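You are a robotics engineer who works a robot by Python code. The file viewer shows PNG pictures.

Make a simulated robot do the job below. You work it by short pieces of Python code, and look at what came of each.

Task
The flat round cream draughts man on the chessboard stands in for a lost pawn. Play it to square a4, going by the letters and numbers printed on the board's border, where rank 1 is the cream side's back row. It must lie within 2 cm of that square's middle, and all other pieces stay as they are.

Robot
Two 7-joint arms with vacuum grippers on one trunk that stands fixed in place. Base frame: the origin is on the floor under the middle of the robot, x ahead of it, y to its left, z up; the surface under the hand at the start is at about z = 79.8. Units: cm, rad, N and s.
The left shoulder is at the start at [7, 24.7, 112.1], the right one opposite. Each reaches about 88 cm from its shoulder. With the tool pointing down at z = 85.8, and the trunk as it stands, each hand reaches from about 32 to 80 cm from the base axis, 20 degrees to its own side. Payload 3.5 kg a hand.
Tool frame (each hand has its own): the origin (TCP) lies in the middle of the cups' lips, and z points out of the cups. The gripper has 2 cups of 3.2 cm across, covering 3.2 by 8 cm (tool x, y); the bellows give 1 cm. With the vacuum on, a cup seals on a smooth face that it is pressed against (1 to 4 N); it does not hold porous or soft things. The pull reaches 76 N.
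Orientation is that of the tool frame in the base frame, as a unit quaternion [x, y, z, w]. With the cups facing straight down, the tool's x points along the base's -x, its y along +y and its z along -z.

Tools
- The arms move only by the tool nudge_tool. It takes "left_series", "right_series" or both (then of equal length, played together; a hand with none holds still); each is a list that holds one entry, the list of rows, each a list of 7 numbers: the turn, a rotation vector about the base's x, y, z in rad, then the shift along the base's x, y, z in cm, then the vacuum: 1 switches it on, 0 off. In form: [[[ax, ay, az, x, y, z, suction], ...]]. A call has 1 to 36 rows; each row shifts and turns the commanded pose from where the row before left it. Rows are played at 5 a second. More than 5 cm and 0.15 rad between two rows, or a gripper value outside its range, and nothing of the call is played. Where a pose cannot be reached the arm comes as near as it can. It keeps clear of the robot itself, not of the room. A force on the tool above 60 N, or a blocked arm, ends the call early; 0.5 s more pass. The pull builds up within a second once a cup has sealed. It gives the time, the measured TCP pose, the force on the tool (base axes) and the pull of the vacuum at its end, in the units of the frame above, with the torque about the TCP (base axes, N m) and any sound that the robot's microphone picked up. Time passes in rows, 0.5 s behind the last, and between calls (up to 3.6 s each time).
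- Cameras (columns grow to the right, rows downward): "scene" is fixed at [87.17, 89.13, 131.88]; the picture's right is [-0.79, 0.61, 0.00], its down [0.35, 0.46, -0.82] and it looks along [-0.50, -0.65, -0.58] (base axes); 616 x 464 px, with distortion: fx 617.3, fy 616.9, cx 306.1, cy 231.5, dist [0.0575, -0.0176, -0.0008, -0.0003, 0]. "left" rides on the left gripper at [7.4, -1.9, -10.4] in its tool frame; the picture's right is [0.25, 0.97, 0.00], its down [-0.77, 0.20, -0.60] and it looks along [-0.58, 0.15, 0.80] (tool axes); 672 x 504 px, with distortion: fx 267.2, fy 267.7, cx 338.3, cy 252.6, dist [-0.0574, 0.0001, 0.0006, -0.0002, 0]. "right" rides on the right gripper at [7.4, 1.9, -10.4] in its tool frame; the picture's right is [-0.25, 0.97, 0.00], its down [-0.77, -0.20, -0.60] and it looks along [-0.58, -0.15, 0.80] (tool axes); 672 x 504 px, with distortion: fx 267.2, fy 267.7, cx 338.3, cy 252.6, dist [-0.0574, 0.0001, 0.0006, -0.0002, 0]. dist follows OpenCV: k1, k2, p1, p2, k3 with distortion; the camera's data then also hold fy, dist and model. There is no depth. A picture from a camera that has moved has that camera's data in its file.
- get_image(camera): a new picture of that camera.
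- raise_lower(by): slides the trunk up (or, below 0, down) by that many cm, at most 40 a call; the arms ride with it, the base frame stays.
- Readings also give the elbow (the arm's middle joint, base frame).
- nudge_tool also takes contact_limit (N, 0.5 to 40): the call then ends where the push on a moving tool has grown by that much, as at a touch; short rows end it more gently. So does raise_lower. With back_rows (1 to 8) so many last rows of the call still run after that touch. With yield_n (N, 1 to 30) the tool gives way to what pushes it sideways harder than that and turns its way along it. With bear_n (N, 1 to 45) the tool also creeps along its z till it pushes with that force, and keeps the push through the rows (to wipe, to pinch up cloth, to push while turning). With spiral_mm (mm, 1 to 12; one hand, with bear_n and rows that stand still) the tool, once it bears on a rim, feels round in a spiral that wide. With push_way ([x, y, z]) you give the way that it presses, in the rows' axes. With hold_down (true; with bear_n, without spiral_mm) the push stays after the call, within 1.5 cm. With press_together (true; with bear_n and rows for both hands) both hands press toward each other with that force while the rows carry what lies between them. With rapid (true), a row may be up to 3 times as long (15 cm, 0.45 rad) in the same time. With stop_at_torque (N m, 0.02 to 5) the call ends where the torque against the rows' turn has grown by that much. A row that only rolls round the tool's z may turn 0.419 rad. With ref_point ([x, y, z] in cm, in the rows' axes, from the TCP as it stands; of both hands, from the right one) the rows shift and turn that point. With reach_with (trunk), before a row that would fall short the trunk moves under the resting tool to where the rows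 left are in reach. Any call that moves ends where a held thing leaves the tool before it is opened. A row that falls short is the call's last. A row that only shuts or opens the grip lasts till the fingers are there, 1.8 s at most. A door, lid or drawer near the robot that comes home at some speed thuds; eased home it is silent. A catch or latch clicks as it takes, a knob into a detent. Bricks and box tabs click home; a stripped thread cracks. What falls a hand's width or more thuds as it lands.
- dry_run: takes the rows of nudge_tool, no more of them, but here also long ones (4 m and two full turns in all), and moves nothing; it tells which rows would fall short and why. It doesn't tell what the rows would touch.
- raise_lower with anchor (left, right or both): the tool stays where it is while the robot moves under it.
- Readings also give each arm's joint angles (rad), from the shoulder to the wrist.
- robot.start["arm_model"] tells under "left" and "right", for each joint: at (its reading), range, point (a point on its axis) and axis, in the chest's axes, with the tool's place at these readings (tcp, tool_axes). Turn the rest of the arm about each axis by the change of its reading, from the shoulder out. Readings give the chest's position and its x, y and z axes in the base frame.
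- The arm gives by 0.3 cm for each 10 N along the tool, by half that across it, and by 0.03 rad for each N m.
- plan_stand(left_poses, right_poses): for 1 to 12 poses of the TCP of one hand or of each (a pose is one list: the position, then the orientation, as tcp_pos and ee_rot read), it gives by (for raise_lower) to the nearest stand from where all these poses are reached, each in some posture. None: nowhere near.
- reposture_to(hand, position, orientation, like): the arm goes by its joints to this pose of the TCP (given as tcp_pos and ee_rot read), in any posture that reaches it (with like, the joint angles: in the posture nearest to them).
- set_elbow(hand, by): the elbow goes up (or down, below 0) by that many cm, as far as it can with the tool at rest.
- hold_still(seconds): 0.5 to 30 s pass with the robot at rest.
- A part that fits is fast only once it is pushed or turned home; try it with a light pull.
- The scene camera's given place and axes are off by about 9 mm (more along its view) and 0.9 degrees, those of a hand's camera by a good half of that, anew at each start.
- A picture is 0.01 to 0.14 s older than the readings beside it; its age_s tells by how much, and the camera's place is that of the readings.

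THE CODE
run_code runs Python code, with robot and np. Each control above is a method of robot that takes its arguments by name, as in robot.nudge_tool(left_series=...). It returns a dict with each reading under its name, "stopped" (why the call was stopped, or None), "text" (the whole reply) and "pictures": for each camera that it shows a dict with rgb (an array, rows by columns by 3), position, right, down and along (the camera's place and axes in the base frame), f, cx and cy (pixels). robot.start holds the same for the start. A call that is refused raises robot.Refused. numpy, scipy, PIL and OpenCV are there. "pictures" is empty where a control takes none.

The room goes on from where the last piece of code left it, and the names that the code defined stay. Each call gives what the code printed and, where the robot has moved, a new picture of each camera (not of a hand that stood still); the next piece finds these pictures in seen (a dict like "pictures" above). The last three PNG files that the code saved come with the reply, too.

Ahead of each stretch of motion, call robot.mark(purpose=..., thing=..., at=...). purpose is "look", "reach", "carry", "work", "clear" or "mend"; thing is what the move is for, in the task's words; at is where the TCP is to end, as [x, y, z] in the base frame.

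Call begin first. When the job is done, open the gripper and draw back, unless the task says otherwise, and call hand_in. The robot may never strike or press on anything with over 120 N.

Request:
begin()

```text
The code runs in /workdir/runs/start0.
clock: 0.0
left_tcp_pos: [35.96, 55.12, 103.65]
left_ee_rot: [0.0, 1.0, 0.0, 0.0]
left_wrist_force: [-0.4, -0.2, 0.5]
left_wrist_torque: [0.0, 0.01, -0.02]
left_pull: 0.0
left_joint angles: [2.585, 0.084, -1.119, 1.953, -0.646, -0.74, -0.595]
left_elbow: [26.96, 30.5, 141.4]
right_tcp_pos: [53.74, 7.22, 98.33]
right_ee_rot: [-0.001, 1.0, 0.0, 0.0]
right_wrist_force: [0.1, 0.8, 0.1]
right_wrist_torque: [-0.03, 0.0, 0.0]
right_pull: 0.1
right_joint angles: [2.075, -0.201, 1.161, 1.199, 1.272, -0.644, -0.178]
right_elbow: [37.52, -14.98, 127.72]
trunk travel left (down, up): [-61.7, 22.3]
chest position: [0.01, -0.02, 112.06]
chest axes: [[1.0, 0.0, -0.0001], [0.0, 1.0, -0.0002], [0.0001, 0.0002, 1.0]]
at 0 s; pictures: scene, right, left
```

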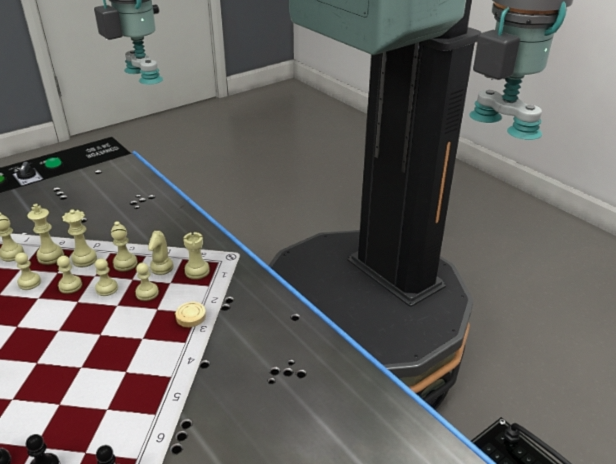

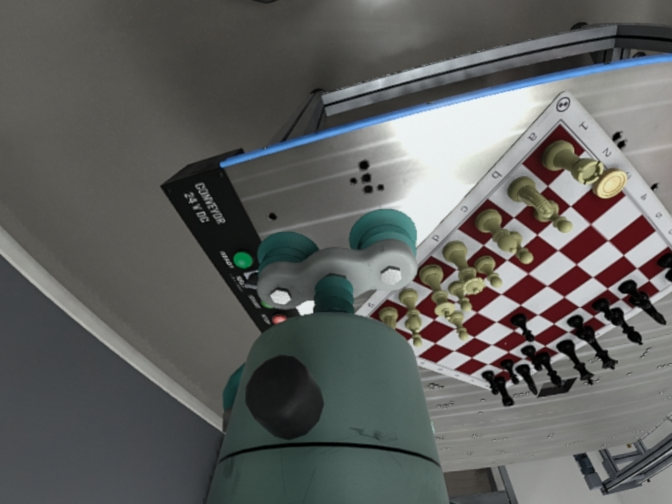

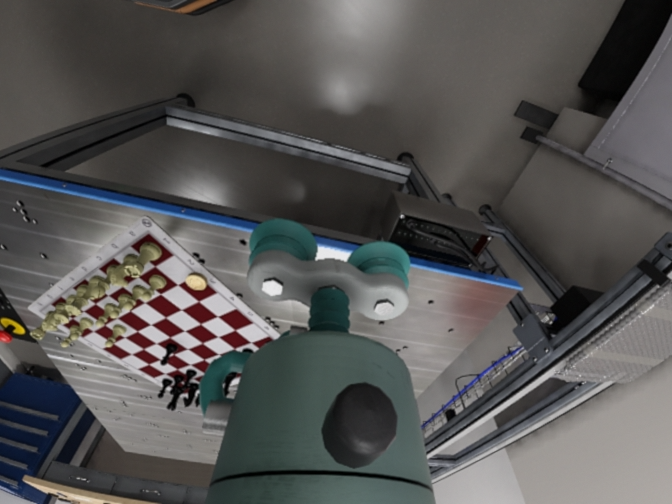

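```python
import cv2, json
from PIL import Image
P0=robot.start["pictures"]
for k,v in P0.items():
    print(k,{a:(b if a!='rgb' else b.shape) for a,b in v.items()})
print(robot.start.keys())
print(robot.start["arm_model"])
def crop(p,box,s,name):
    im=Image.fromarray(p['rgb']).crop(box)
    im=im.resize((im.width*s,im.height*s),Image.BICUBIC); im.save(name)
crop(P0['scene'],(0,180,280,464),4,'a.png')
crop(P0['right'],(450,70,672,330),5,'b.png')
crop(P0['left'],(10,190,300,430),4,'c.png')
```

```text
scene {'position': array([ 87.17,  89.13, 131.88]), 'right': array([-0.7935,  0.6086,  0.    ]), 'down': array([ 0.3512,  0.4579, -0.8167]), 'along': array([-0.497 , -0.648 , -0.5771]), 'f': 617.3, 'cx': 306.1, 'cy': 231.5, 'fy': 616.9, 'dist': array([ 0.0575, -0.0176, -0.0008, -0.0003,  0.    ]), 'model': 'radial', 'age_s': 0.109, 'rgb': (464, 616, 3)}
right {'position': array([ 46.24,   9.21, 108.74]), 'right': array([ 2.520e-01,  9.677e-01, -5.000e-04]), 'down': array([ 0.7714, -0.2006,  0.6039]), 'along': array([ 0.5843, -0.1525, -0.797 ]), 'f': 267.2, 'cx': 338.3, 'cy': 252.6, 'fy': 267.7, 'dist': array([-0.0574,  0.0001,  0.0006, -0.0002,  0.    ]), 'model': 'radial', 'age_s': 0.047, 'rgb': (504, 672, 3)}
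left {'position': array([ 28.58,  53.24, 114.03]), 'right': array([-0.2514,  0.9678, -0.0017]), 'down': array([0.7705, 0.2012, 0.6049]), 'along': array([ 0.5858,  0.1507, -0.7963]), 'f': 267.2, 'cx': 338.3, 'cy': 252.6, 'fy': 267.7, 'dist': array([-0.0574,  0.0001,  0.0006, -0.0002,  0.    ]), 'model': 'radial', 'age_s': 0.045, 'rgb': (504, 672, 3)}
dict_keys(['stopped', 'text', 'clock', 'left_tcp_pos', 'left_ee_rot', 'left_wrist_force', 'left_wrist_torque', 'left_pull', 'left_joint angles', 'left_elbow', 'right_tcp_pos', 'right_ee_rot', 'right_wrist_force', 'right_wrist_torque', 'right_pull', 'right_joint angles', 'right_elbow', 'trunk travel left (down, up)', 'chest position', 'chest axes', 'pictures', 'arm_model'])
{'left': {'at': [2.58483, 0.08447, -1.11963, 1.95372, -0.64507, -0.74054, -0.59481], 'range': [[-1.15192, 2.96706], [-0.40143, 2.56563], [-2.56563, 2.56563], [0.03491, 2.51327], [-1.46608, 1.46608], [-2.00713, 2.00713], [-3.00197, 3.00197]], 'point': [[6.98, 17.4, 0.01], [6.98, 24.65, 0.01], [12.63, 25.55, 9.08], [26.82, 30.44, 29.32], [31.52, 52.22, 16.33], [35.86, 55.16, 10.59], [35.86, 55.16, 5.09]], 'axis': [[0.0, -1.0, -0.0002], [-0.849, -0.0001, 0.5283], [-0.5265, -0.0842, -0.846], [-0.7835, 0.4344, 0.4443], [0.6117, 0.4131, 0.6747], [0.5602, -0.8284, -0.0007], [0.0003, -0.0006, 1.0]], 'slides': [False, False, False, False, False, False, False], 'tcp': [35.86, 55.17, -8.41], 'tool_axes': [[-1.0, 0.0002, 0.0003], [0.0002, 1.0, 0.0006], [-0.0003, 0.0006, -1.0]]}, 'right': {'at': [2.07572, -0.19984, 1.16082, 1.19852, 1.27287, -0.64455, -0.17837], 'range': [[-1.15192, 2.96706], [-0.40143, 2.56563], [-2.56563, 2.56563], [0.03491, 2.51327], [-1.46608, 1.46608], [-2.00713, 2.00713], [-3.00197, 3.00197]], 'point': [[6.98, -17.44, 0.0], [6.98, -24.69, 0.0], [16.17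, -22.57, 5.09], [37.73, -14.81, 15.59], [48.96, 8.04, 11.46], [53.55, 7.21, 5.25], [53.55, 7.21, -0.25]], 'axis': [[0.0, -1.0, -0.0002], [0.4839, 0.0002, -0.8751], [0.8577, 0.1985, 0.4743], [-0.5131, 0.3905, 0.7643], [-0.7867, 0.1421, -0.6007], [-0.1775, -0.9841, -0.0004], [0.0, 0.0004, -1.0]], 'slides': [False, False, False, False, False, False, False], 'tcp': [53.56, 7.22, -13.75], 'tool_axes': [[-1.0, 0.0, 0.0], [0.0, 1.0, 0.0004], [0.0, 0.0004, -1.0]]}}
at 0 s; pictures: a.png, b.png, c.png
```

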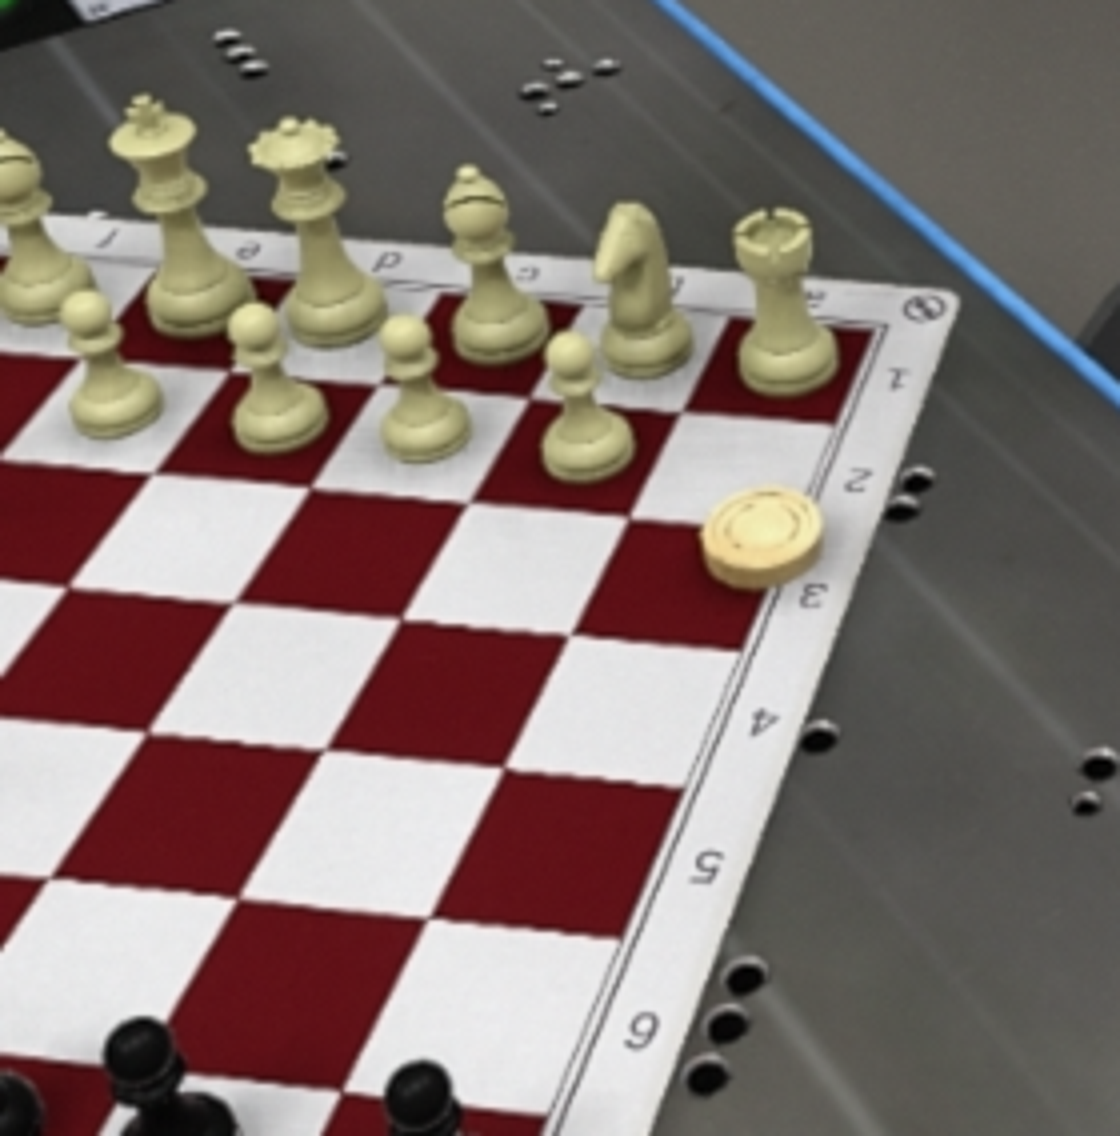

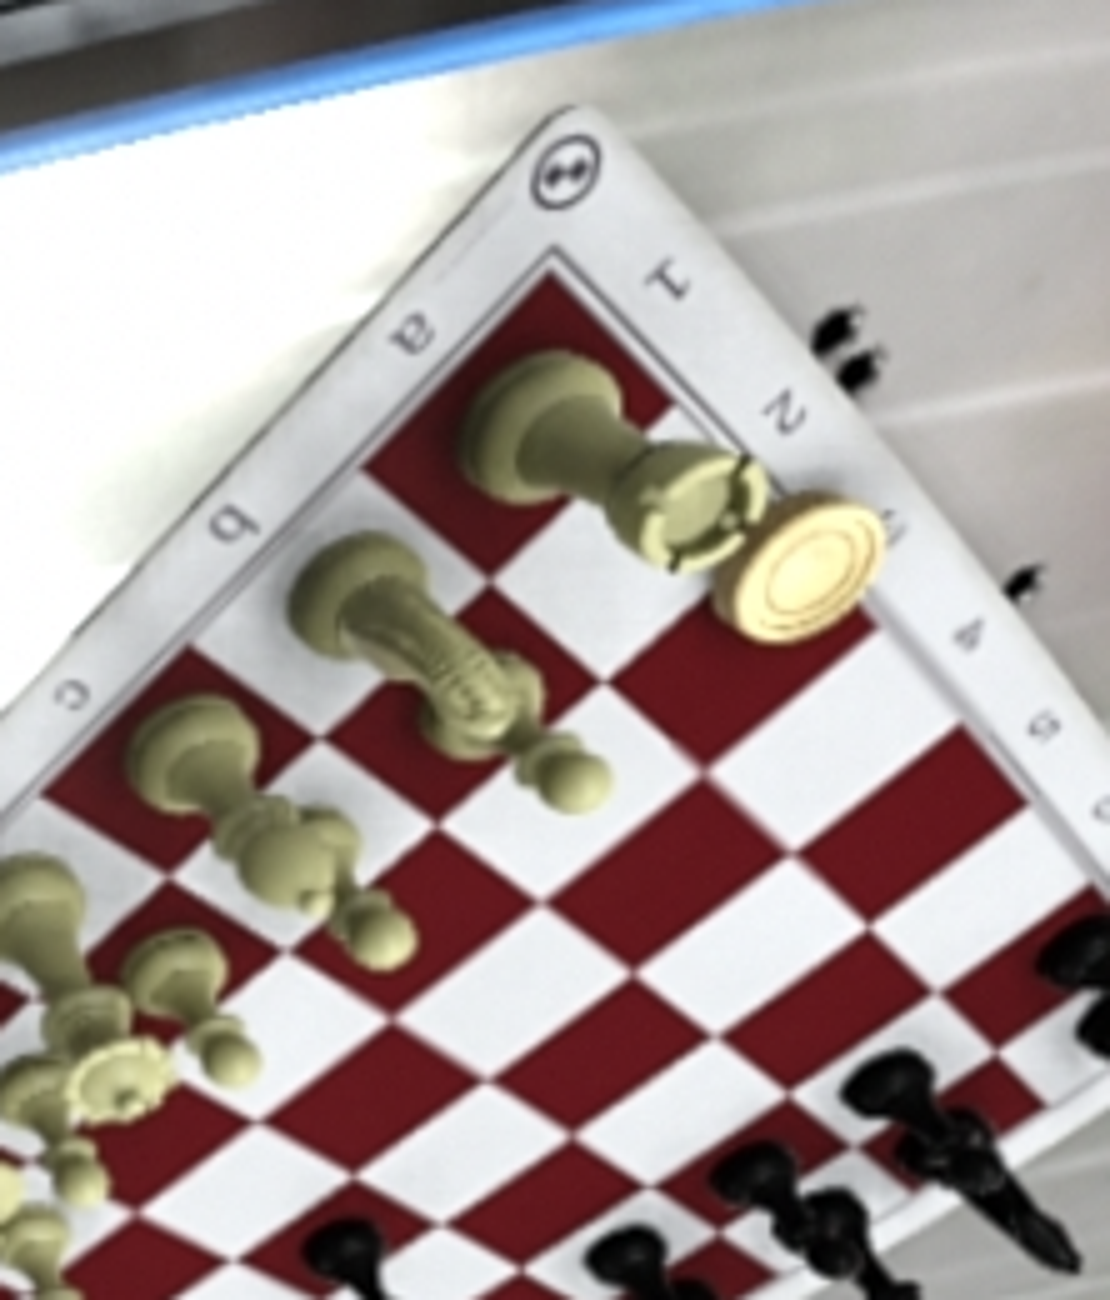

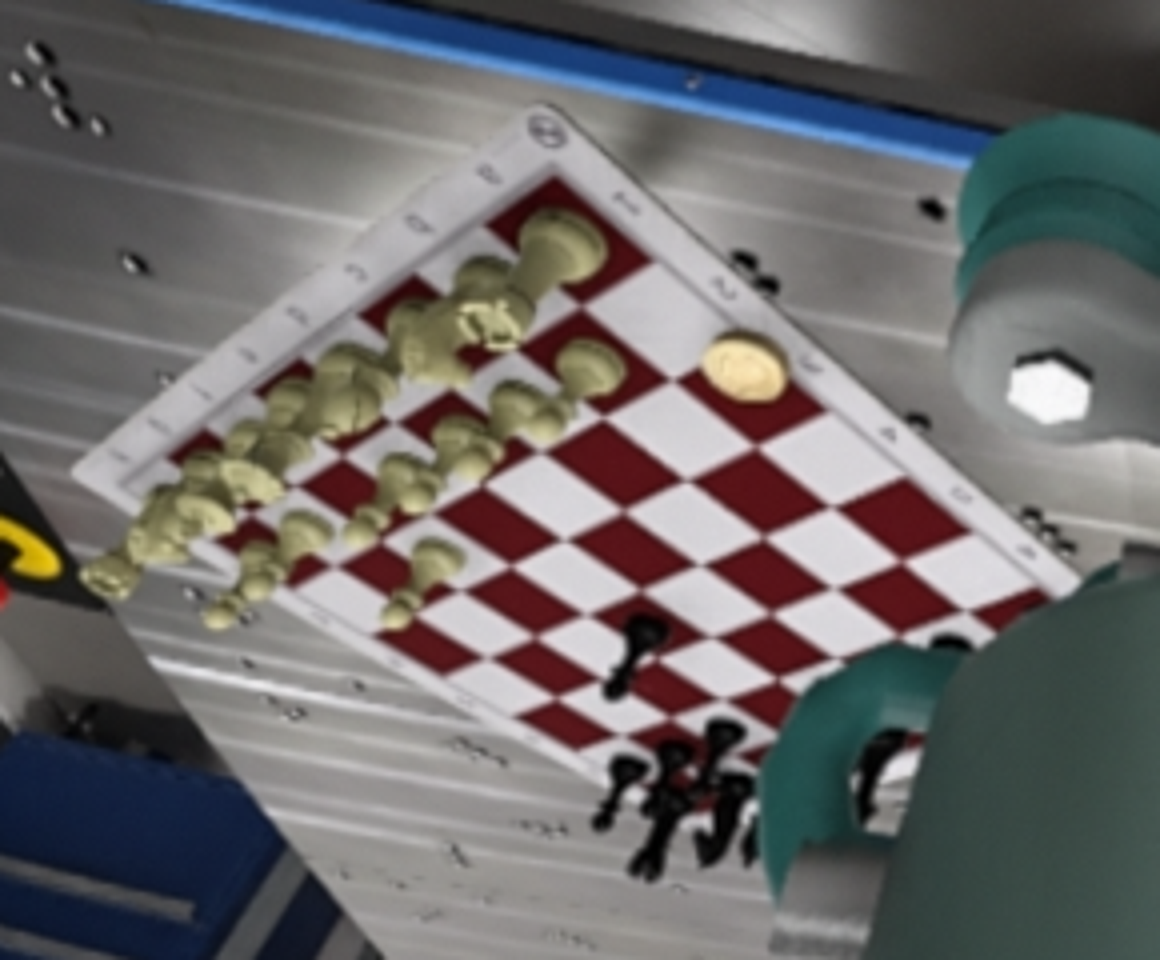

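```python
from scipy.optimize import least_squares
from scipy.spatial.transform import Rotation as Rot
def K(p): return np.array([[p['f'],0,p['cx']],[0,p['fy'],p['cy']],[0,0,1.]])
def Rm(p):
    M=np.array([p['right'],p['down'],p['along']],float); u,s,vt=np.linalg.svd(M); return u@vt
def proj(p,X,d=np.zeros(6)):
    R=Rm(p)@Rot.from_rotvec(d[:3]).as_matrix().T; C=np.array(p['position'])+d[3:]
    Xc=(np.atleast_2d(X)-C)@R.T
    return cv2.projectPoints(Xc.astype(float),np.zeros(3),np.zeros(3),K(p),np.array(p['dist'],float))[0][:,0]
def ray(p,uv,d=np.zeros(6)):
    R=Rm(p)@Rot.from_rotvec(d[:3]).as_matrix().T; C=np.array(p['position'])+d[3:]
    n=cv2.undistortPointsIter(np.array(uv,float).reshape(-1,1,2),K(p),np.array(p['dist'],float),None,None,(3,100,1e-9))[:,0]
    return C,np.c_[n,np.ones(len(n))]@R
def onz(p,uv,z,d=np.zeros(6)):
    C,r=ray(p,uv,d); return C+r*((z-C[2])/r[:,2:3])
raw={'scene':((0,180),4,{(1,1):(683,411),(1,2):(629,518),(1,3):(571,634),(1,4):(504,767),(1,5):(430,917),(2,2):(471,502),(2,3):(402,619),(2,4):(325,750),(2,5):(239,899),(3,2):(311,488),(3,3):(233,603),(3,4):(148,734),(3,5):(51,877),(4,2):(157,473),(4,3):(70,587)}),
'right':((450,70),5,{(1,1):(490,582),(1,2):(606,682),(1,3):(705,772),(1,4):(793,853),(1,5):(869,927),(1,6):(937,992),(2,1):(319,738),(2,2):(438,827),(2,3):(541,903),(2,4):(634,973),(2,5):(716,1036),(3,1):(170,877),(3,2):(287,950),(3,3):(391,1021),(3,4):(486,1080),(3,5):(574,1136),(4,3):(259,1123),(4,4):(355,1177)}),
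'left':((10,190),4,{(1,1):(582,308),(1,2):(673,380),(1,3):(757,446),(1,4):(834,506),(1,5):(904,563),(2,2):(604,418),(2,3):(688,480),(2,4):(764,538),(2,5):(836,590),(3,3):(625,511),(3,4):(700,567),(3,5):(772,613),(4,3):(567,540),(4,4):(640,592)})}
obs={}
for k,(o,s,dd) in raw.items():
    ij=np.array(list(dd.keys()),float); uv=(np.array(list(dd.values()),float)+.5)/s-.5+o
    g=P0[k]['rgb'][:,:,1].copy()
    r=cv2.cornerSubPix(g,uv.astype(np.float32).reshape(-1,1,2).copy(),(3,3),(-1,-1),(3,50,1e-3))[:,0]
    print(k,np.abs(r-uv).max())
    obs[k]=(ij,r.astype(float))
    W=onz(P0[k],r,80.0); print(np.round(W[:5],2))
def B(b,ij):
    ij=np.atleast_2d(ij); er=np.array([np.cos(b[3]),np.sin(b[3]),0]); ef=np.array([np.sin(b[3]),-np.cos(b[3]),0])
    return b[:3]+b[4]*(ij[:,:1]*ef+ij[:,1:2]*er)
names=['scene','right','left']
def res(x):
    out=[]
    for n,k in enumerate(names):
        d=x[5+6*n:11+6*n]; out+=list(((proj(P0[k],B(x,obs[k][0]),d)-obs[k][1])/.25).ravel())
        f=1 if k=='scene' else .55
        out+=list(d[:3]/(.009*f))+list(d[3:]/(.55*f))
    out.append((x[2]-80)/.4)
    return np.array(out)
x0=np.r_[45,35,80,.7,5,np.zeros(18)]
S=least_squares(res,x0); x=S.x
print(np.round(x[:5],3),np.round(x[5:].reshape(3,6),3),S.cost, np.sqrt(np.diag(np.linalg.inv(S.jac.T@S.jac)))[:5])
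D={k:x[5+6*n:11+6*n] for n,k in enumerate(names)}
def tri(L):
    A=np.zeros((3,3));bb=np.zeros(3)
    for p,uv,d in L:
        C,r=ray(p,uv,d); r=r[0]/np.linalg.norm(r[0]); M=np.eye(3)-np.outer(r,r); A+=M; bb+=M@C
    return np.linalg.solve(A,bb)
def un(k,uv): o,s,_=raw[k]; return (np.array(uv,float)+.5)/s-.5+o
man=tri([(P0[k],un(k,uv),D[k]) for k,uv in [('scene',(763,527)),('right',(808,572)),('left',(742,373))]])
print('man',man,'a4',B(x,[.5,3.5]))
print(onz(P0['scene'],un('scene',[(703,537),(823,517),(763,487),(763,567)]),man[2],D['scene']))
print('rook top',tri([(P0[k],un(k,uv),D[k]) for k,uv in [('scene',(772,232)),('right',(703,510)),('left',(490,325))]]))
print('b2 top',tri([(P0[k],un(k,uv),D[k]) for k,uv in [('scene',(569,355)),('right',(576,780)),('left',(542,425))]]))
```

```text
scene 1.1374778747558594
[[63.53 29.25 80.  ]
 [67.19 32.85 80.  ]
 [70.8  36.39 80.  ]
 [74.38 39.94 80.  ]
 [78.02 43.55 80.  ]]
right 0.45892333984375
[[63.95 30.03 80.  ]
 [67.53 33.56 80.  ]
 [71.1  37.1  80.  ]
 [74.67 40.63 80.  ]
 [78.23 44.18 80.  ]]
left 0.77496337890625
[[64.38 29.98 80.  ]
 [67.96 33.44 80.  ]
 [71.51 36.94 80.  ]
 [75.1  40.42 80.  ]
 [78.61 43.9  80.  ]]
[57.155 30.006 80.054  0.779  5.006] [[ 0.001  0.003 -0.002  0.565 -0.366 -0.825]
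 [-0.004 -0.001 -0.002  0.211  0.097  0.102]
 [-0.001 -0.001  0.003 -0.382  0.013  0.116]] 8.62443676554635 [0.22033212 0.21744238 0.23788031 0.00305368 0.02699026]
man [65.24398869 37.1996891  80.99075034] a4 [[71.38598956 40.52927404 80.05412959]]
[[66.81739337 36.59683612 80.99075034]
 [63.58975202 37.98990615 80.99075034]
 [64.34811754 35.71951884 80.99075034]
 [66.04398733 38.79954258 80.99075034]]
rook top [60.35844531 30.04074196 85.49623519]
b2 top [67.41881681 30.03442344 84.07001603]
at 0 s; pictures: none, as the robot has not moved
```

```python
a4=B(x,[.5,3.5])[0]
R0=Rot.from_quat([0,1,0,0])
p0=np.array(robot.start['left_tcp_pos'])
for yaw,cs in [(0,-1),(20,-1),(45,-1),(-90,1),(-70,1)]:
    R=Rot.from_euler('z',yaw,degrees=True)*R0
    off=R.apply([0,2.4*cs,0])
    A=man-off; Bq=np.r_[a4[:2],man[2]]-off
    poses=[list(p)+list(R.as_quat()) for p in (A+[0,0,7],A-[0,0,.5],Bq+[0,0,3],Bq-[0,0,.5],Bq+[0,0,8])]
    print(yaw,cs,A.round(1),Bq.round(1),robot.plan_stand(left_poses=poses)['text'])
    rows=[[0,0,np.radians(yaw),*(A+[0,0,7]-p0),0],[0,0,0,0,0,-7.5,0],[0,0,0,0,0,3,0],[0,0,0,*(Bq-A),0],[0,0,0,0,0,-3,0],[0,0,0,0,0,8,0]]
    print(robot.dry_run(left_series=[[list(map(float,r)) for r in rows]])['text'])
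crop(P0['left'],(230,200,430,340),6,'a.png')
crop(P0['scene'],(450,0,600,160),6,'b.png')
```

```text
0 -1 [65.2 39.6 81. ] [71.4 42.9 81. ] by: None
every row is in reach
20 -1 [64.4 39.5 81. ] [70.6 42.8 81. ] by: None
every row is in reach
45 -1 [63.5 38.9 81. ] [69.7 42.2 81. ] by: -10.0
every row is in reach
-90 1 [62.8 37.2 81. ] [69.  40.5 81. ] by: -10.0
every row is in reach
-70 1 [63.  36.4 81. ] [69.1 39.7 81. ] by: -10.0
every row is in reach
at 0 s; pictures: scene, a.png, b.png
```

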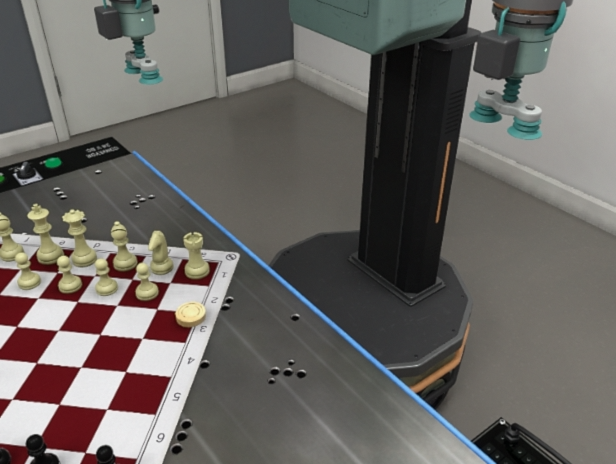

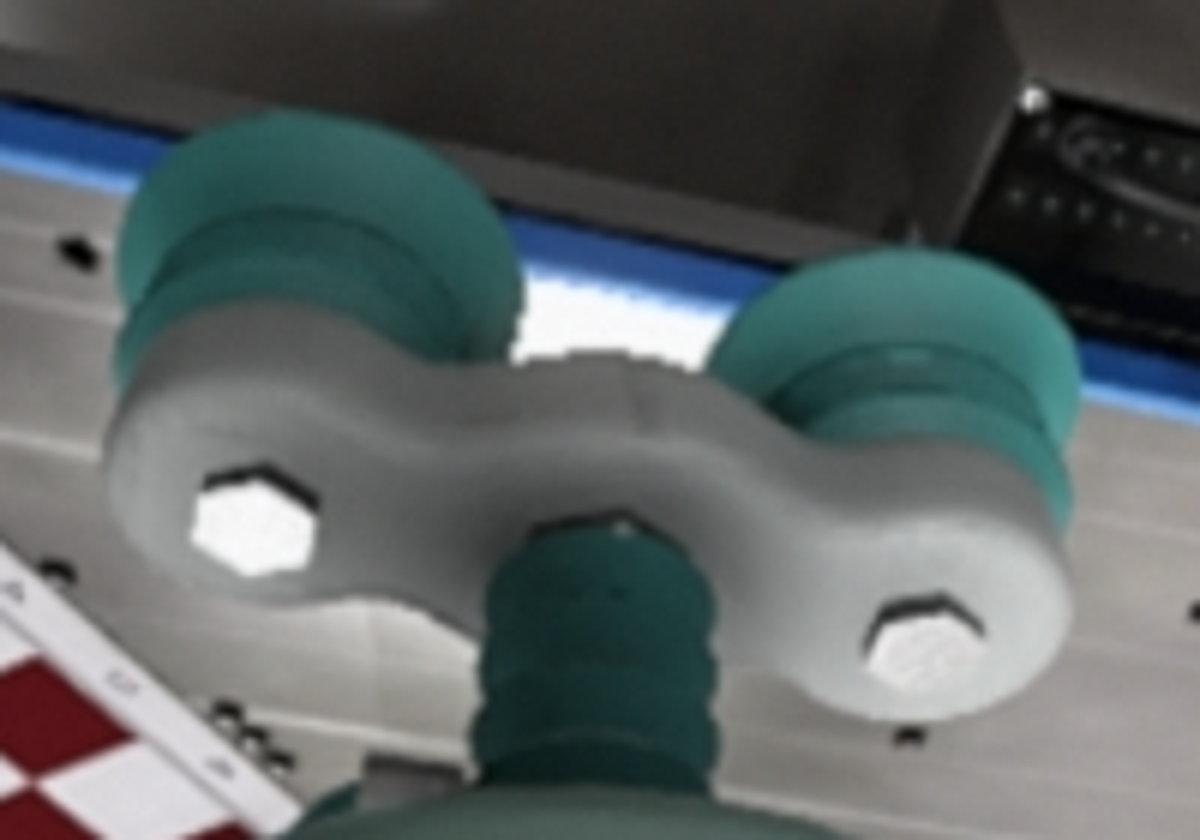

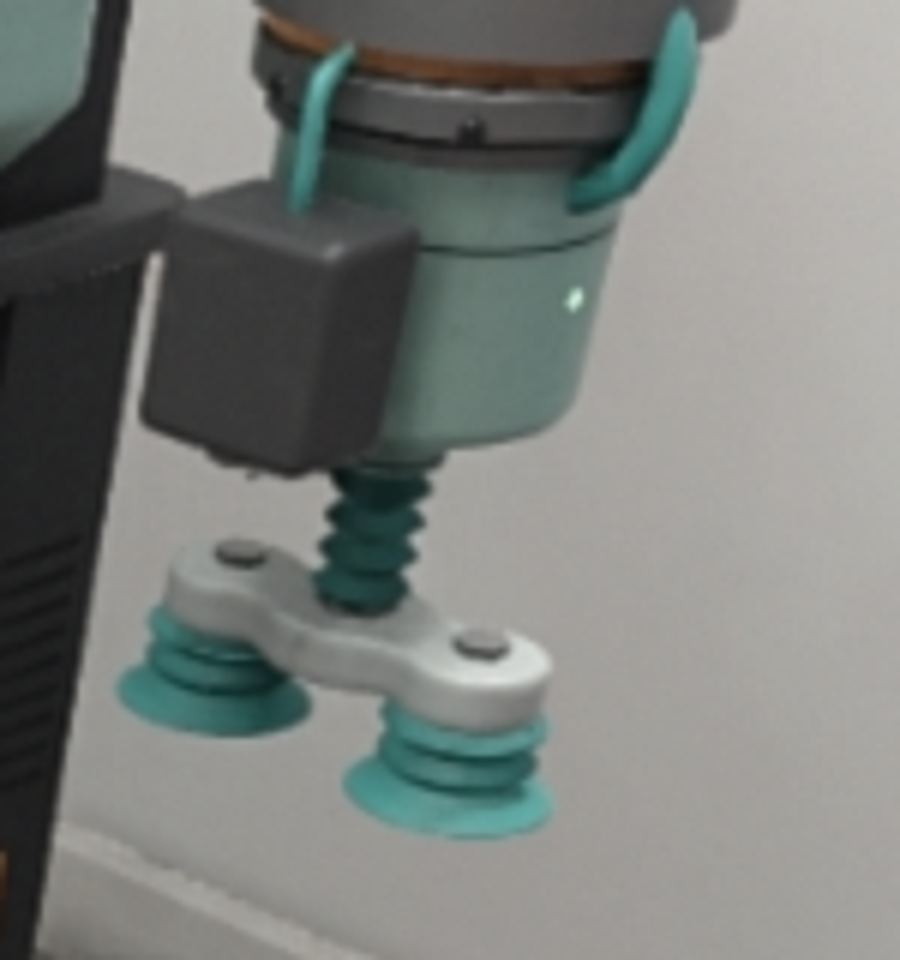

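```python
yaw=60
R=Rot.from_euler('z',yaw,degrees=True)*R0
off=R.apply([0,-2.4,0]); A=man-off; Bq=np.r_[a4[:2],man[2]]-off
rows=[[0,0,np.radians(yaw),*(A+[0,0,7]-p0),0],[0,0,0,0,0,-7.5,0],[0,0,0,0,0,3,0],[0,0,0,*(Bq-A),0],[0,0,0,0,0,-3,0]]+[[0,0,0,1,.25,0,0]]*5
print(A,Bq,robot.dry_run(left_series=[[list(map(float,r)) for r in rows]])['text'])
th=np.linspace(0,2*np.pi,60)
def circ(c,r): return np.array(c)+r*np.c_[np.cos(th),np.sin(th),0*th]
def over(p,box,s,name,curves,d=np.zeros(6)):
    im=Image.fromarray(p['rgb']).crop(box); im=np.array(im.resize((im.width*s,im.height*s),Image.BICUBIC))
    for c in curves:
        uv=(proj(p,c,d)-box[:2]+.5)*s-.5
        for q in uv: cv2.circle(im,(int(round(q[0])),int(round(q[1]))),1,(255,0,0),-1)
    Image.fromarray(im).save(name)
cl=[circ(p0+[0,s*2.4,0],1.6) for s in (-1,1)]
cr=[circ(np.array(robot.start['right_tcp_pos'])+[0,s*2.4,0],1.6) for s in (-1,1)]
over(P0['left'],(230,200,430,340),6,'a.png',cl,D['left'])
over(P0['scene'],(450,70,570,160),8,'b.png',cl,D['scene'])
over(P0['scene'],(90,20,210,110),8,'c.png',cr,D['scene'])
```

```text
[63.16552773 38.3996891  80.99075034] [69.30752859 41.72927404 80.99075034] left hand would fall short: row 9, 10 (row 9: the arm is stretched; short by 0.5 cm and 0.0 rad; no clear posture reaches the last pose from here; it does with the tool turned by [0.14, -0.506, 0.0] rad about the base axes; with reach_with the robot looks for a place from which the rows are in reach)
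at 0 s; pictures: scene, a.png, b.png, c.png
```

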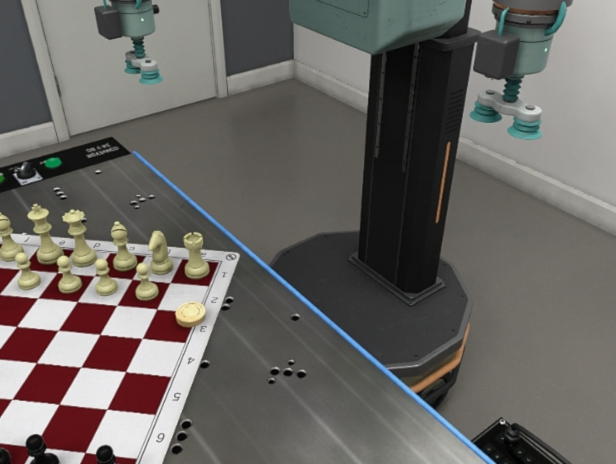

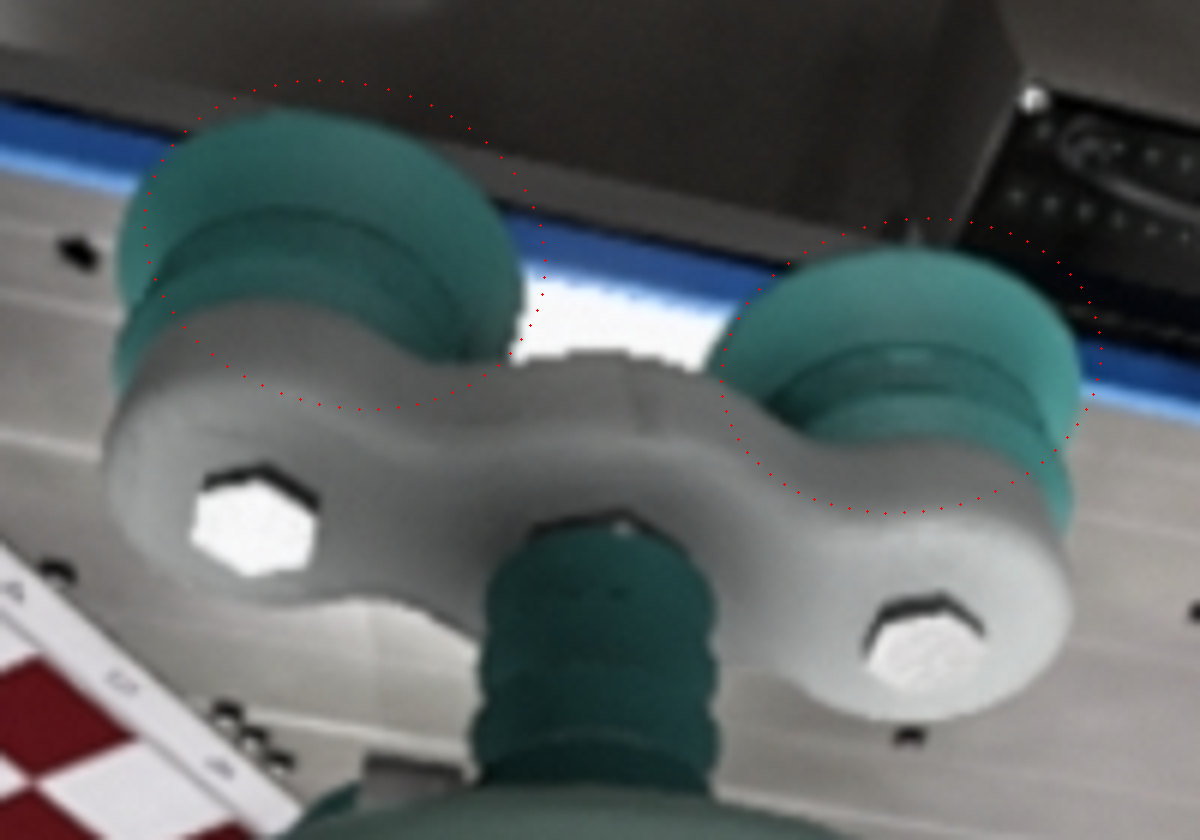

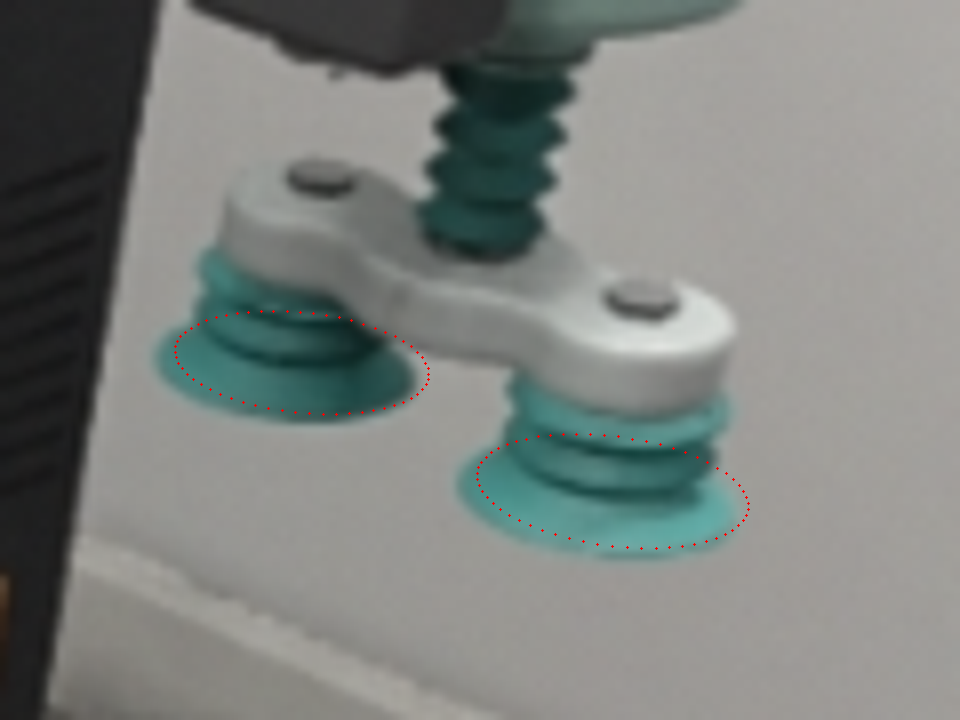

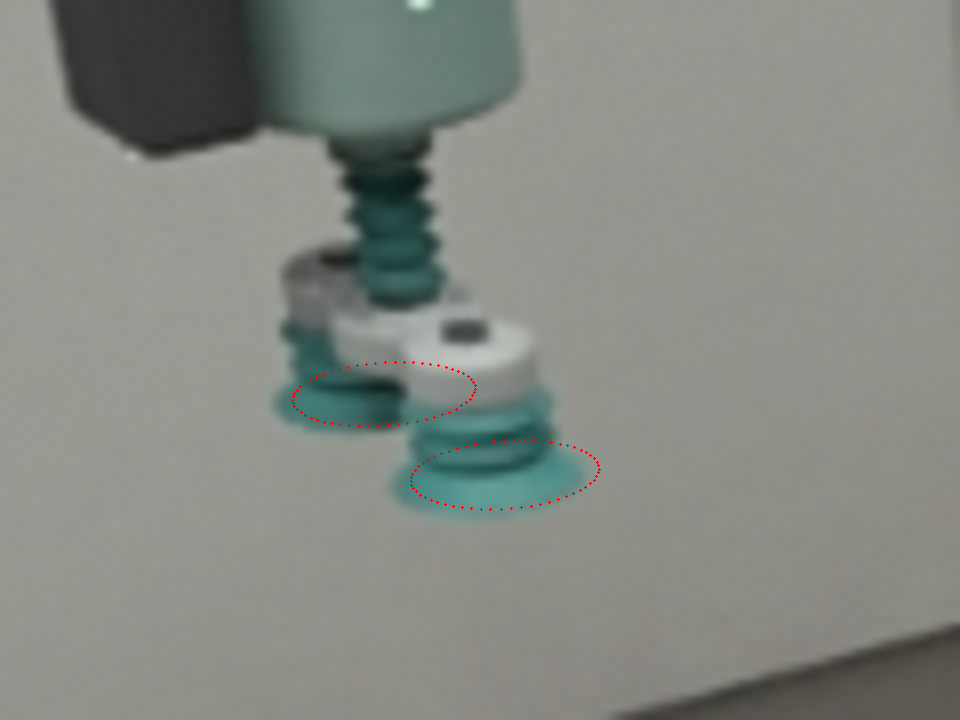

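```python
from scipy.ndimage import map_coordinates, gaussian_filter1d
def U(pts,o,s): return (np.array(pts,float)+.5)/s-.5+o
pr0=np.array(robot.start['right_tcp_pos'])
rims=[('left',p0+[0,-2.4,0],U([(118,265),(135,195),(185,143),(245,115),(300,109),(370,120),(440,155),(495,210),(523,280)],(230,200),6)),
('left',p0+[0,2.4,0],U([(710,360),(745,310),(800,270),(860,250),(920,246),(985,260),(1045,302),(1080,370)],(230,200),6)),
('scene',p0+[0,-2.4,0],U([(155,357),(180,392),(240,416),(305,423),(375,414),(413,383)],(450,70),8)),
('scene',p0+[0,2.4,0],U([(458,483),(485,522),(550,550),(625,559),(700,546),(735,513)],(450,70),8)),
('scene',pr0+[0,2.4,0],U([(392,487),(420,511),(480,519),(550,505),(583,475)],(90,20),8))]
def res2(x):
    out=list(res(x))
    for k,c,uv in rims:
        n=names.index(k); d=x[5+6*n:11+6*n]
        W=onz(P0[k],uv,c[2],d); out+=list((np.linalg.norm(W[:,:2]-c[:2],axis=1)-1.6)/(.04 if k=='left' else .15))
    return np.array(out)
S=least_squares(res2,x); x=S.x
print(np.round(x[:5],3),np.round(x[5:].reshape(3,6),3),S.cost, np.sqrt(np.diag(np.linalg.inv(S.jac.T@S.jac)))[:5])
D={k:x[5+6*n:11+6*n] for n,k in enumerate(names)}
man=tri([(P0[k],un(k,uv),D[k]) for k,uv in [('scene',(763,527)),('right',(808,572)),('left',(742,373))]])
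a4=B(x,[.5,3.5])[0]
print(man,a4)
```

```text
[56.88  30.073 80.143  0.778  5.005] [[ 0.001  0.004 -0.003  0.392 -0.334 -0.77 ]
 [-0.004 -0.001 -0.003 -0.068  0.171  0.177]
 [-0.004 -0.003  0.002 -0.628  0.184 -0.028]] 12.46835778270333 [0.07406158 0.10916462 0.1007535  0.00231206 0.01385431]
[64.9725857  37.25872647 81.07334576] [71.1186779  40.57768932 80.14259143]
at 0 s; pictures: none, as the robot has not moved
```

```python
def ease(n): t=np.linspace(0,1,n+1); return np.diff(3*t**2-2*t**3)
def line(dp,n,suc,rv=(0,0,0)): return [[float(v) for v in (*(np.array(rv)*w),*(np.array(dp)*w),suc)] for w in ease(n)]
A=man-off
H=A+[0,0,7]
robot.mark(purpose="reach",thing="cream draughts man",at=[float(v) for v in A])
r=robot.nudge_tool(left_series=[line(H-p0,14,0,(0,0,np.radians(yaw)))])
cmd=H.copy()
print(H,r['text'])
```

```text
[62.89412473 38.45872647 88.07334576] clock: 3.2
left_tcp_pos: [62.75, 38.46, 87.98]
left_ee_rot: [-0.501, 0.866, 0.001, -0.004]
left_wrist_force: [-0.2, 0.7, -0.5]
left_wrist_torque: [0.02, -0.03, -0.01]
left_pull: 0.0
left_joint angles: [2.126, 0.124, -0.297, 1.347, -0.264, -0.775, 0.974]
left_elbow: [38.57, 29.86, 128.49]
right_tcp_pos: [53.75, 7.24, 98.32]
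right_ee_rot: [-0.001, 1.0, 0.0, 0.0]
right_wrist_force: [-1.2, 1.0, -0.4]
right_wrist_torque: [-0.02, 0.03, -0.02]
right_pull: 0.1
right_joint angles: [2.075, -0.201, 1.161, 1.197, 1.272, -0.646, -0.18]
right_elbow: [37.51, -14.79, 127.87]
left joints allow a turn about the tool's z of: [4.712, -2.967]
trunk travel left (down, up): [-61.7, 22.3]
chest position: [-0.0, -0.01, 112.06]
chest axes: [[1.0, 0.0, -0.0001], [0.0, 1.0, -0.0003], [0.0001, 0.0003, 1.0]]
at 3 s; pictures: scene, left
```

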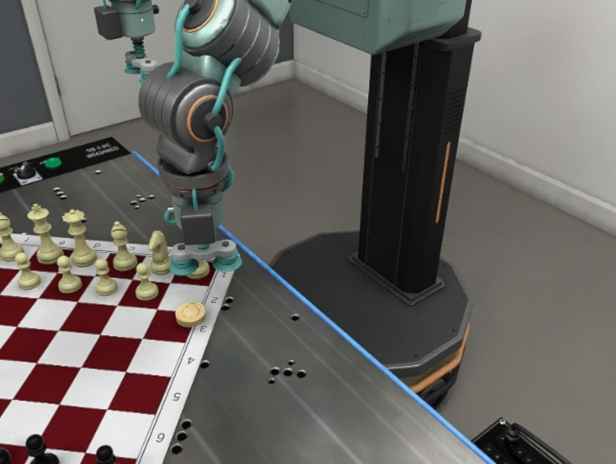

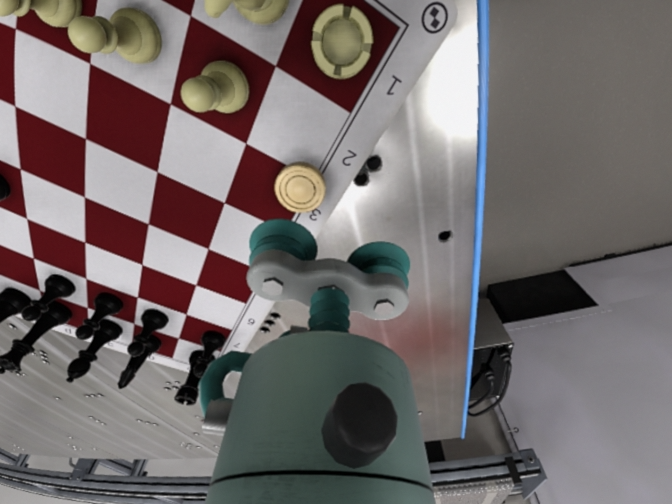

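```python
P1=dict(seen); r1=r
g=robot.get_image(camera='left'); print(g['text']); P1['left']=g['pictures']['left']
print(P1['left']['position'],seen['left']['position'])
def dl(p,d0):
    T=Rm(p).T@Rm(P0['left']); return np.r_[T@d0[:3],T@d0[3:]]
ij=np.array([(1,1),(1,2),(1,3),(1,4),(1,5),(2,2),(2,3),(2,4),(2,5),(3,3),(3,4),(3,5),(4,3),(4,4),(4,5),(2,6),(1,6),(3,6)],float)
uv=proj(P1['left'],B(x,ij),dl(P1['left'],D['left']))
uv1=cv2.cornerSubPix(P1['left']['rgb'][:,:,1].copy(),uv.astype(np.float32).reshape(-1,1,2).copy(),(5,5),(-1,-1),(3,50,1e-3))[:,0].astype(float)
print(np.round(uv1-uv,1))
def res3(x):
    return np.r_[res2(x),((proj(P1['left'],B(x,ij),dl(P1['left'],x[17:23])+x[23:29])-uv1)/.25).ravel(),x[23:26]/.002,x[26:29]/.06]
S=least_squares(res3,np.r_[x[:23],np.zeros(6)]); x3=S.x
print(np.round(x3[:5],3),np.round(x3[5:].reshape(4,6),3),S.cost)
D={k:x3[5+6*n:11+6*n] for n,k in enumerate(names)}
d1=dl(P1['left'],D['left'])+x3[23:29]
man3=tri([(P0[k],un(k,uv),D[k]) for k,uv in [('scene',(763,527)),('right',(808,572)),('left',(742,373))]])
print(man3)
cup=np.array(r['left_tcp_pos'])+Rot.from_quat(r['left_ee_rot']).apply([0,-2.4,0]); print(cup)
over(P1['left'],(240,150,350,270),8,'a.png',[circ(man3,1.75),circ(cup,1.6)],d1)
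over(P1['scene'],(150,230,260,340),8,'b.png',[circ(man3,1.75),circ(cup,1.6)],D['scene'])
```

```text
taken
[60.78 31.11 98.44] [60.78 31.11 98.44]
[[2.5 1.4]
 [2.2 1.2]
 [2.1 1.1]
 [2.1 0.8]
 [2.1 0.5]
 [2.6 1.5]
 [2.4 1.2]
 [2.4 1. ]
 [2.4 0.6]
 [2.7 1.4]
 [2.6 1.2]
 [2.6 0.6]
 [2.7 1.6]
 [2.9 1.3]
 [2.7 0.8]
 [2.2 0.5]
 [2.1 0.4]
 [2.6 0.5]]
[56.856 30.13  80.214  0.779  4.994] [[-0.     0.004 -0.002  0.187 -0.324 -0.864]
 [-0.004 -0.001 -0.001 -0.033  0.253  0.186]
 [-0.004 -0.003  0.003 -0.627  0.178 -0.025]
 [ 0.    -0.002 -0.002  0.016 -0.031  0.012]] 16.215584446552228
[64.92183768 37.31931741 81.13965589]
[64.83051118 37.26363726 87.9662374 ]
at 3 s; pictures: a.png, b.png
```

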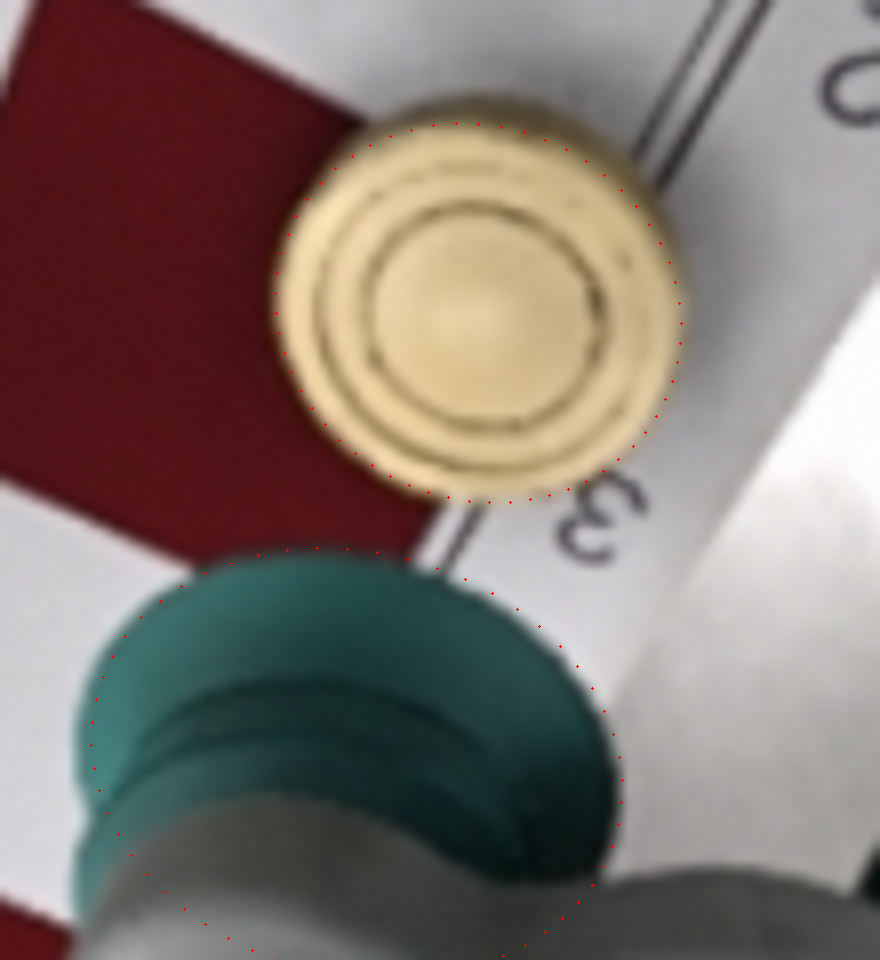

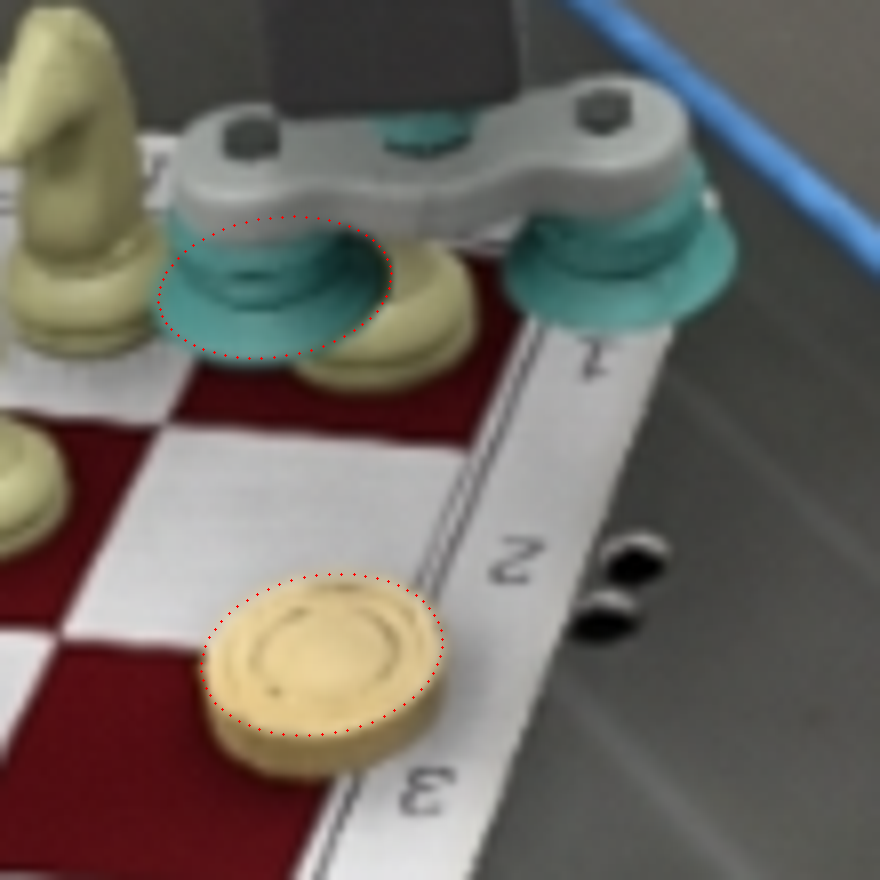

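```python
man=man3+[-.04,.03,0]; a4=B(x3,[.5,3.5])[0]
A=man-off
robot.mark(purpose="reach",thing="cream draughts man",at=[float(v) for v in A])
def cupof(r): return np.array(r['left_tcp_pos'])+Rot.from_quat(r['left_ee_rot']).apply([0,-2.4,0])
def brief(r): print({k:r[k] for k in ('stopped','left_tcp_pos','left_ee_rot','left_wrist_force','left_wrist_torque','left_pull')},cupof(r).round(2))
r=robot.nudge_tool(left_series=[line(man+[0,0,.9]-cup,6,0)]); brief(r)
e=man-cupof(r)
rows=[[0,0,0,float(e[0]/2),float(e[1]/2),-.3,1]]*2+[[0,0,0,0,0,float((e[2]+.6-.35)/4),1]]*4
r=robot.nudge_tool(left_series=[rows],contact_limit=4); brief(r); print(r['text'])
```

```text
{'stopped': None, 'left_tcp_pos': [62.81, 38.79, 82.25], 'left_ee_rot': [-0.501, 0.865, 0.001, -0.003], 'left_wrist_force': [-0.6, 0.4, 0.6], 'left_wrist_torque': [0.0, 0.01, -0.01], 'left_pull': 0.0} [64.89 37.6  82.24]
{'stopped': None, 'left_tcp_pos': [62.9, 38.44, 80.58], 'left_ee_rot': [-0.501, 0.865, 0.001, -0.004], 'left_wrist_force': [-0.3, -0.4, 0.0], 'left_wrist_torque': [0.02, -0.02, 0.0], 'left_pull': 0.0} [64.98 37.25 80.57]
clock: 6.4
left_tcp_pos: [62.9, 38.44, 80.58]
left_ee_rot: [-0.501, 0.865, 0.001, -0.004]
left_wrist_force: [-0.3, -0.4, 0.0]
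left_wrist_torque: [0.02, -0.02, 0.0]
left_pull: 0.0
left_joint angles: [1.972, 0.141, -0.262, 1.283, -0.243, -0.684, 0.97]
left_elbow: [40.72, 30.21, 123.13]
right_tcp_pos: [53.76, 7.24, 98.31]
right_ee_rot: [-0.001, 1.0, 0.0, 0.0]
right_wrist_force: [0.6, -0.3, 0.7]
right_wrist_torque: [-0.02, 0.02, -0.01]
right_pull: 0.1
right_joint angles: [2.075, -0.201, 1.161, 1.197, 1.272, -0.646, -0.18]
right_elbow: [37.51, -14.79, 127.87]
left joints allow a turn about the tool's z of: [4.712, -3.142]
trunk travel left (down, up): [-61.7, 22.3]
chest position: [0.02, -0.02, 112.06]
chest axes: [[1.0, 0.0, -0.0002], [0.0, 1.0, -0.0002], [0.0002, 0.0002, 1.0]]
at 6 s; pictures: scene, left
```

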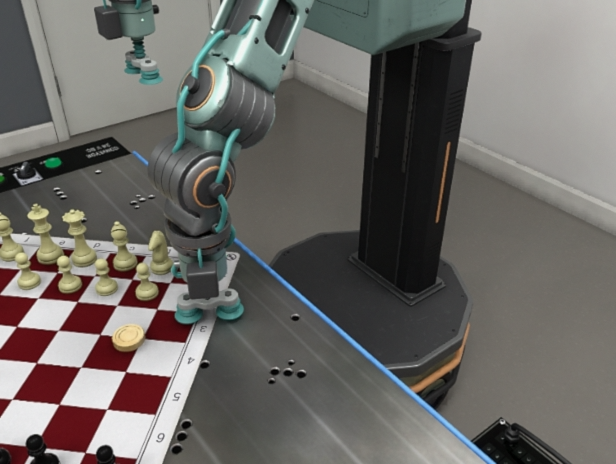

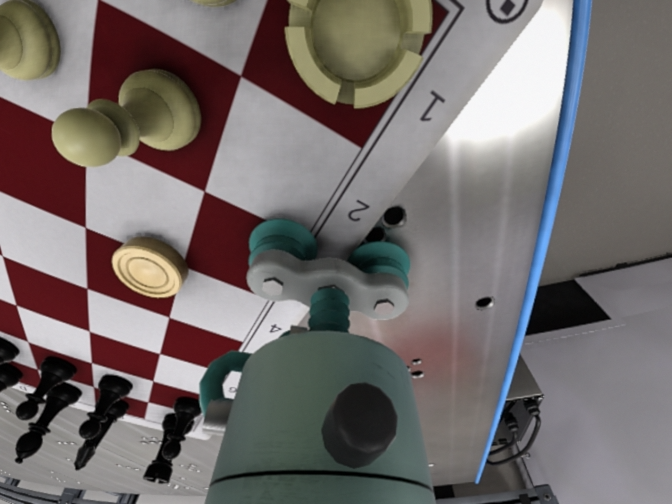

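```python
P2=dict(seen); r2=r
g=robot.get_image(camera='scene')['pictures']['scene']
print(np.abs(g['rgb'].astype(int)-P2['scene']['rgb'])[315:360,105:150].mean(), np.abs(g['rgb'].astype(int)-P2['scene']['rgb'])[365:410,105:150].mean())
d2=dl(P2['left'],D['left'])
m2=onz(P2['scene'],(128.5,335.5),man[2],D['scene'])[0]; print(m2, onz(P2['left'],(147,271),man[2],d2))
over(P2['left'],(95,215,205,315),8,'a.png',[circ(m2,1.75)],d2)
over(g,(90,280,250,370),7,'b.png',[circ(m2,1.75),circ(cupof(r),1.6)],D['scene'])
df=np.abs(g['rgb'].astype(int)-P0['scene']['rgb']).clip(0,85)*3
Image.fromarray(df.astype(np.uint8)).save('c.png')
```

```text
0.8037860082304527 0.8322633744855967
[72.31847939 36.68954123 81.13965589] [[72.17100695 36.40193675 81.13965589]]
at 6 s; pictures: a.png, b.png, c.png
```

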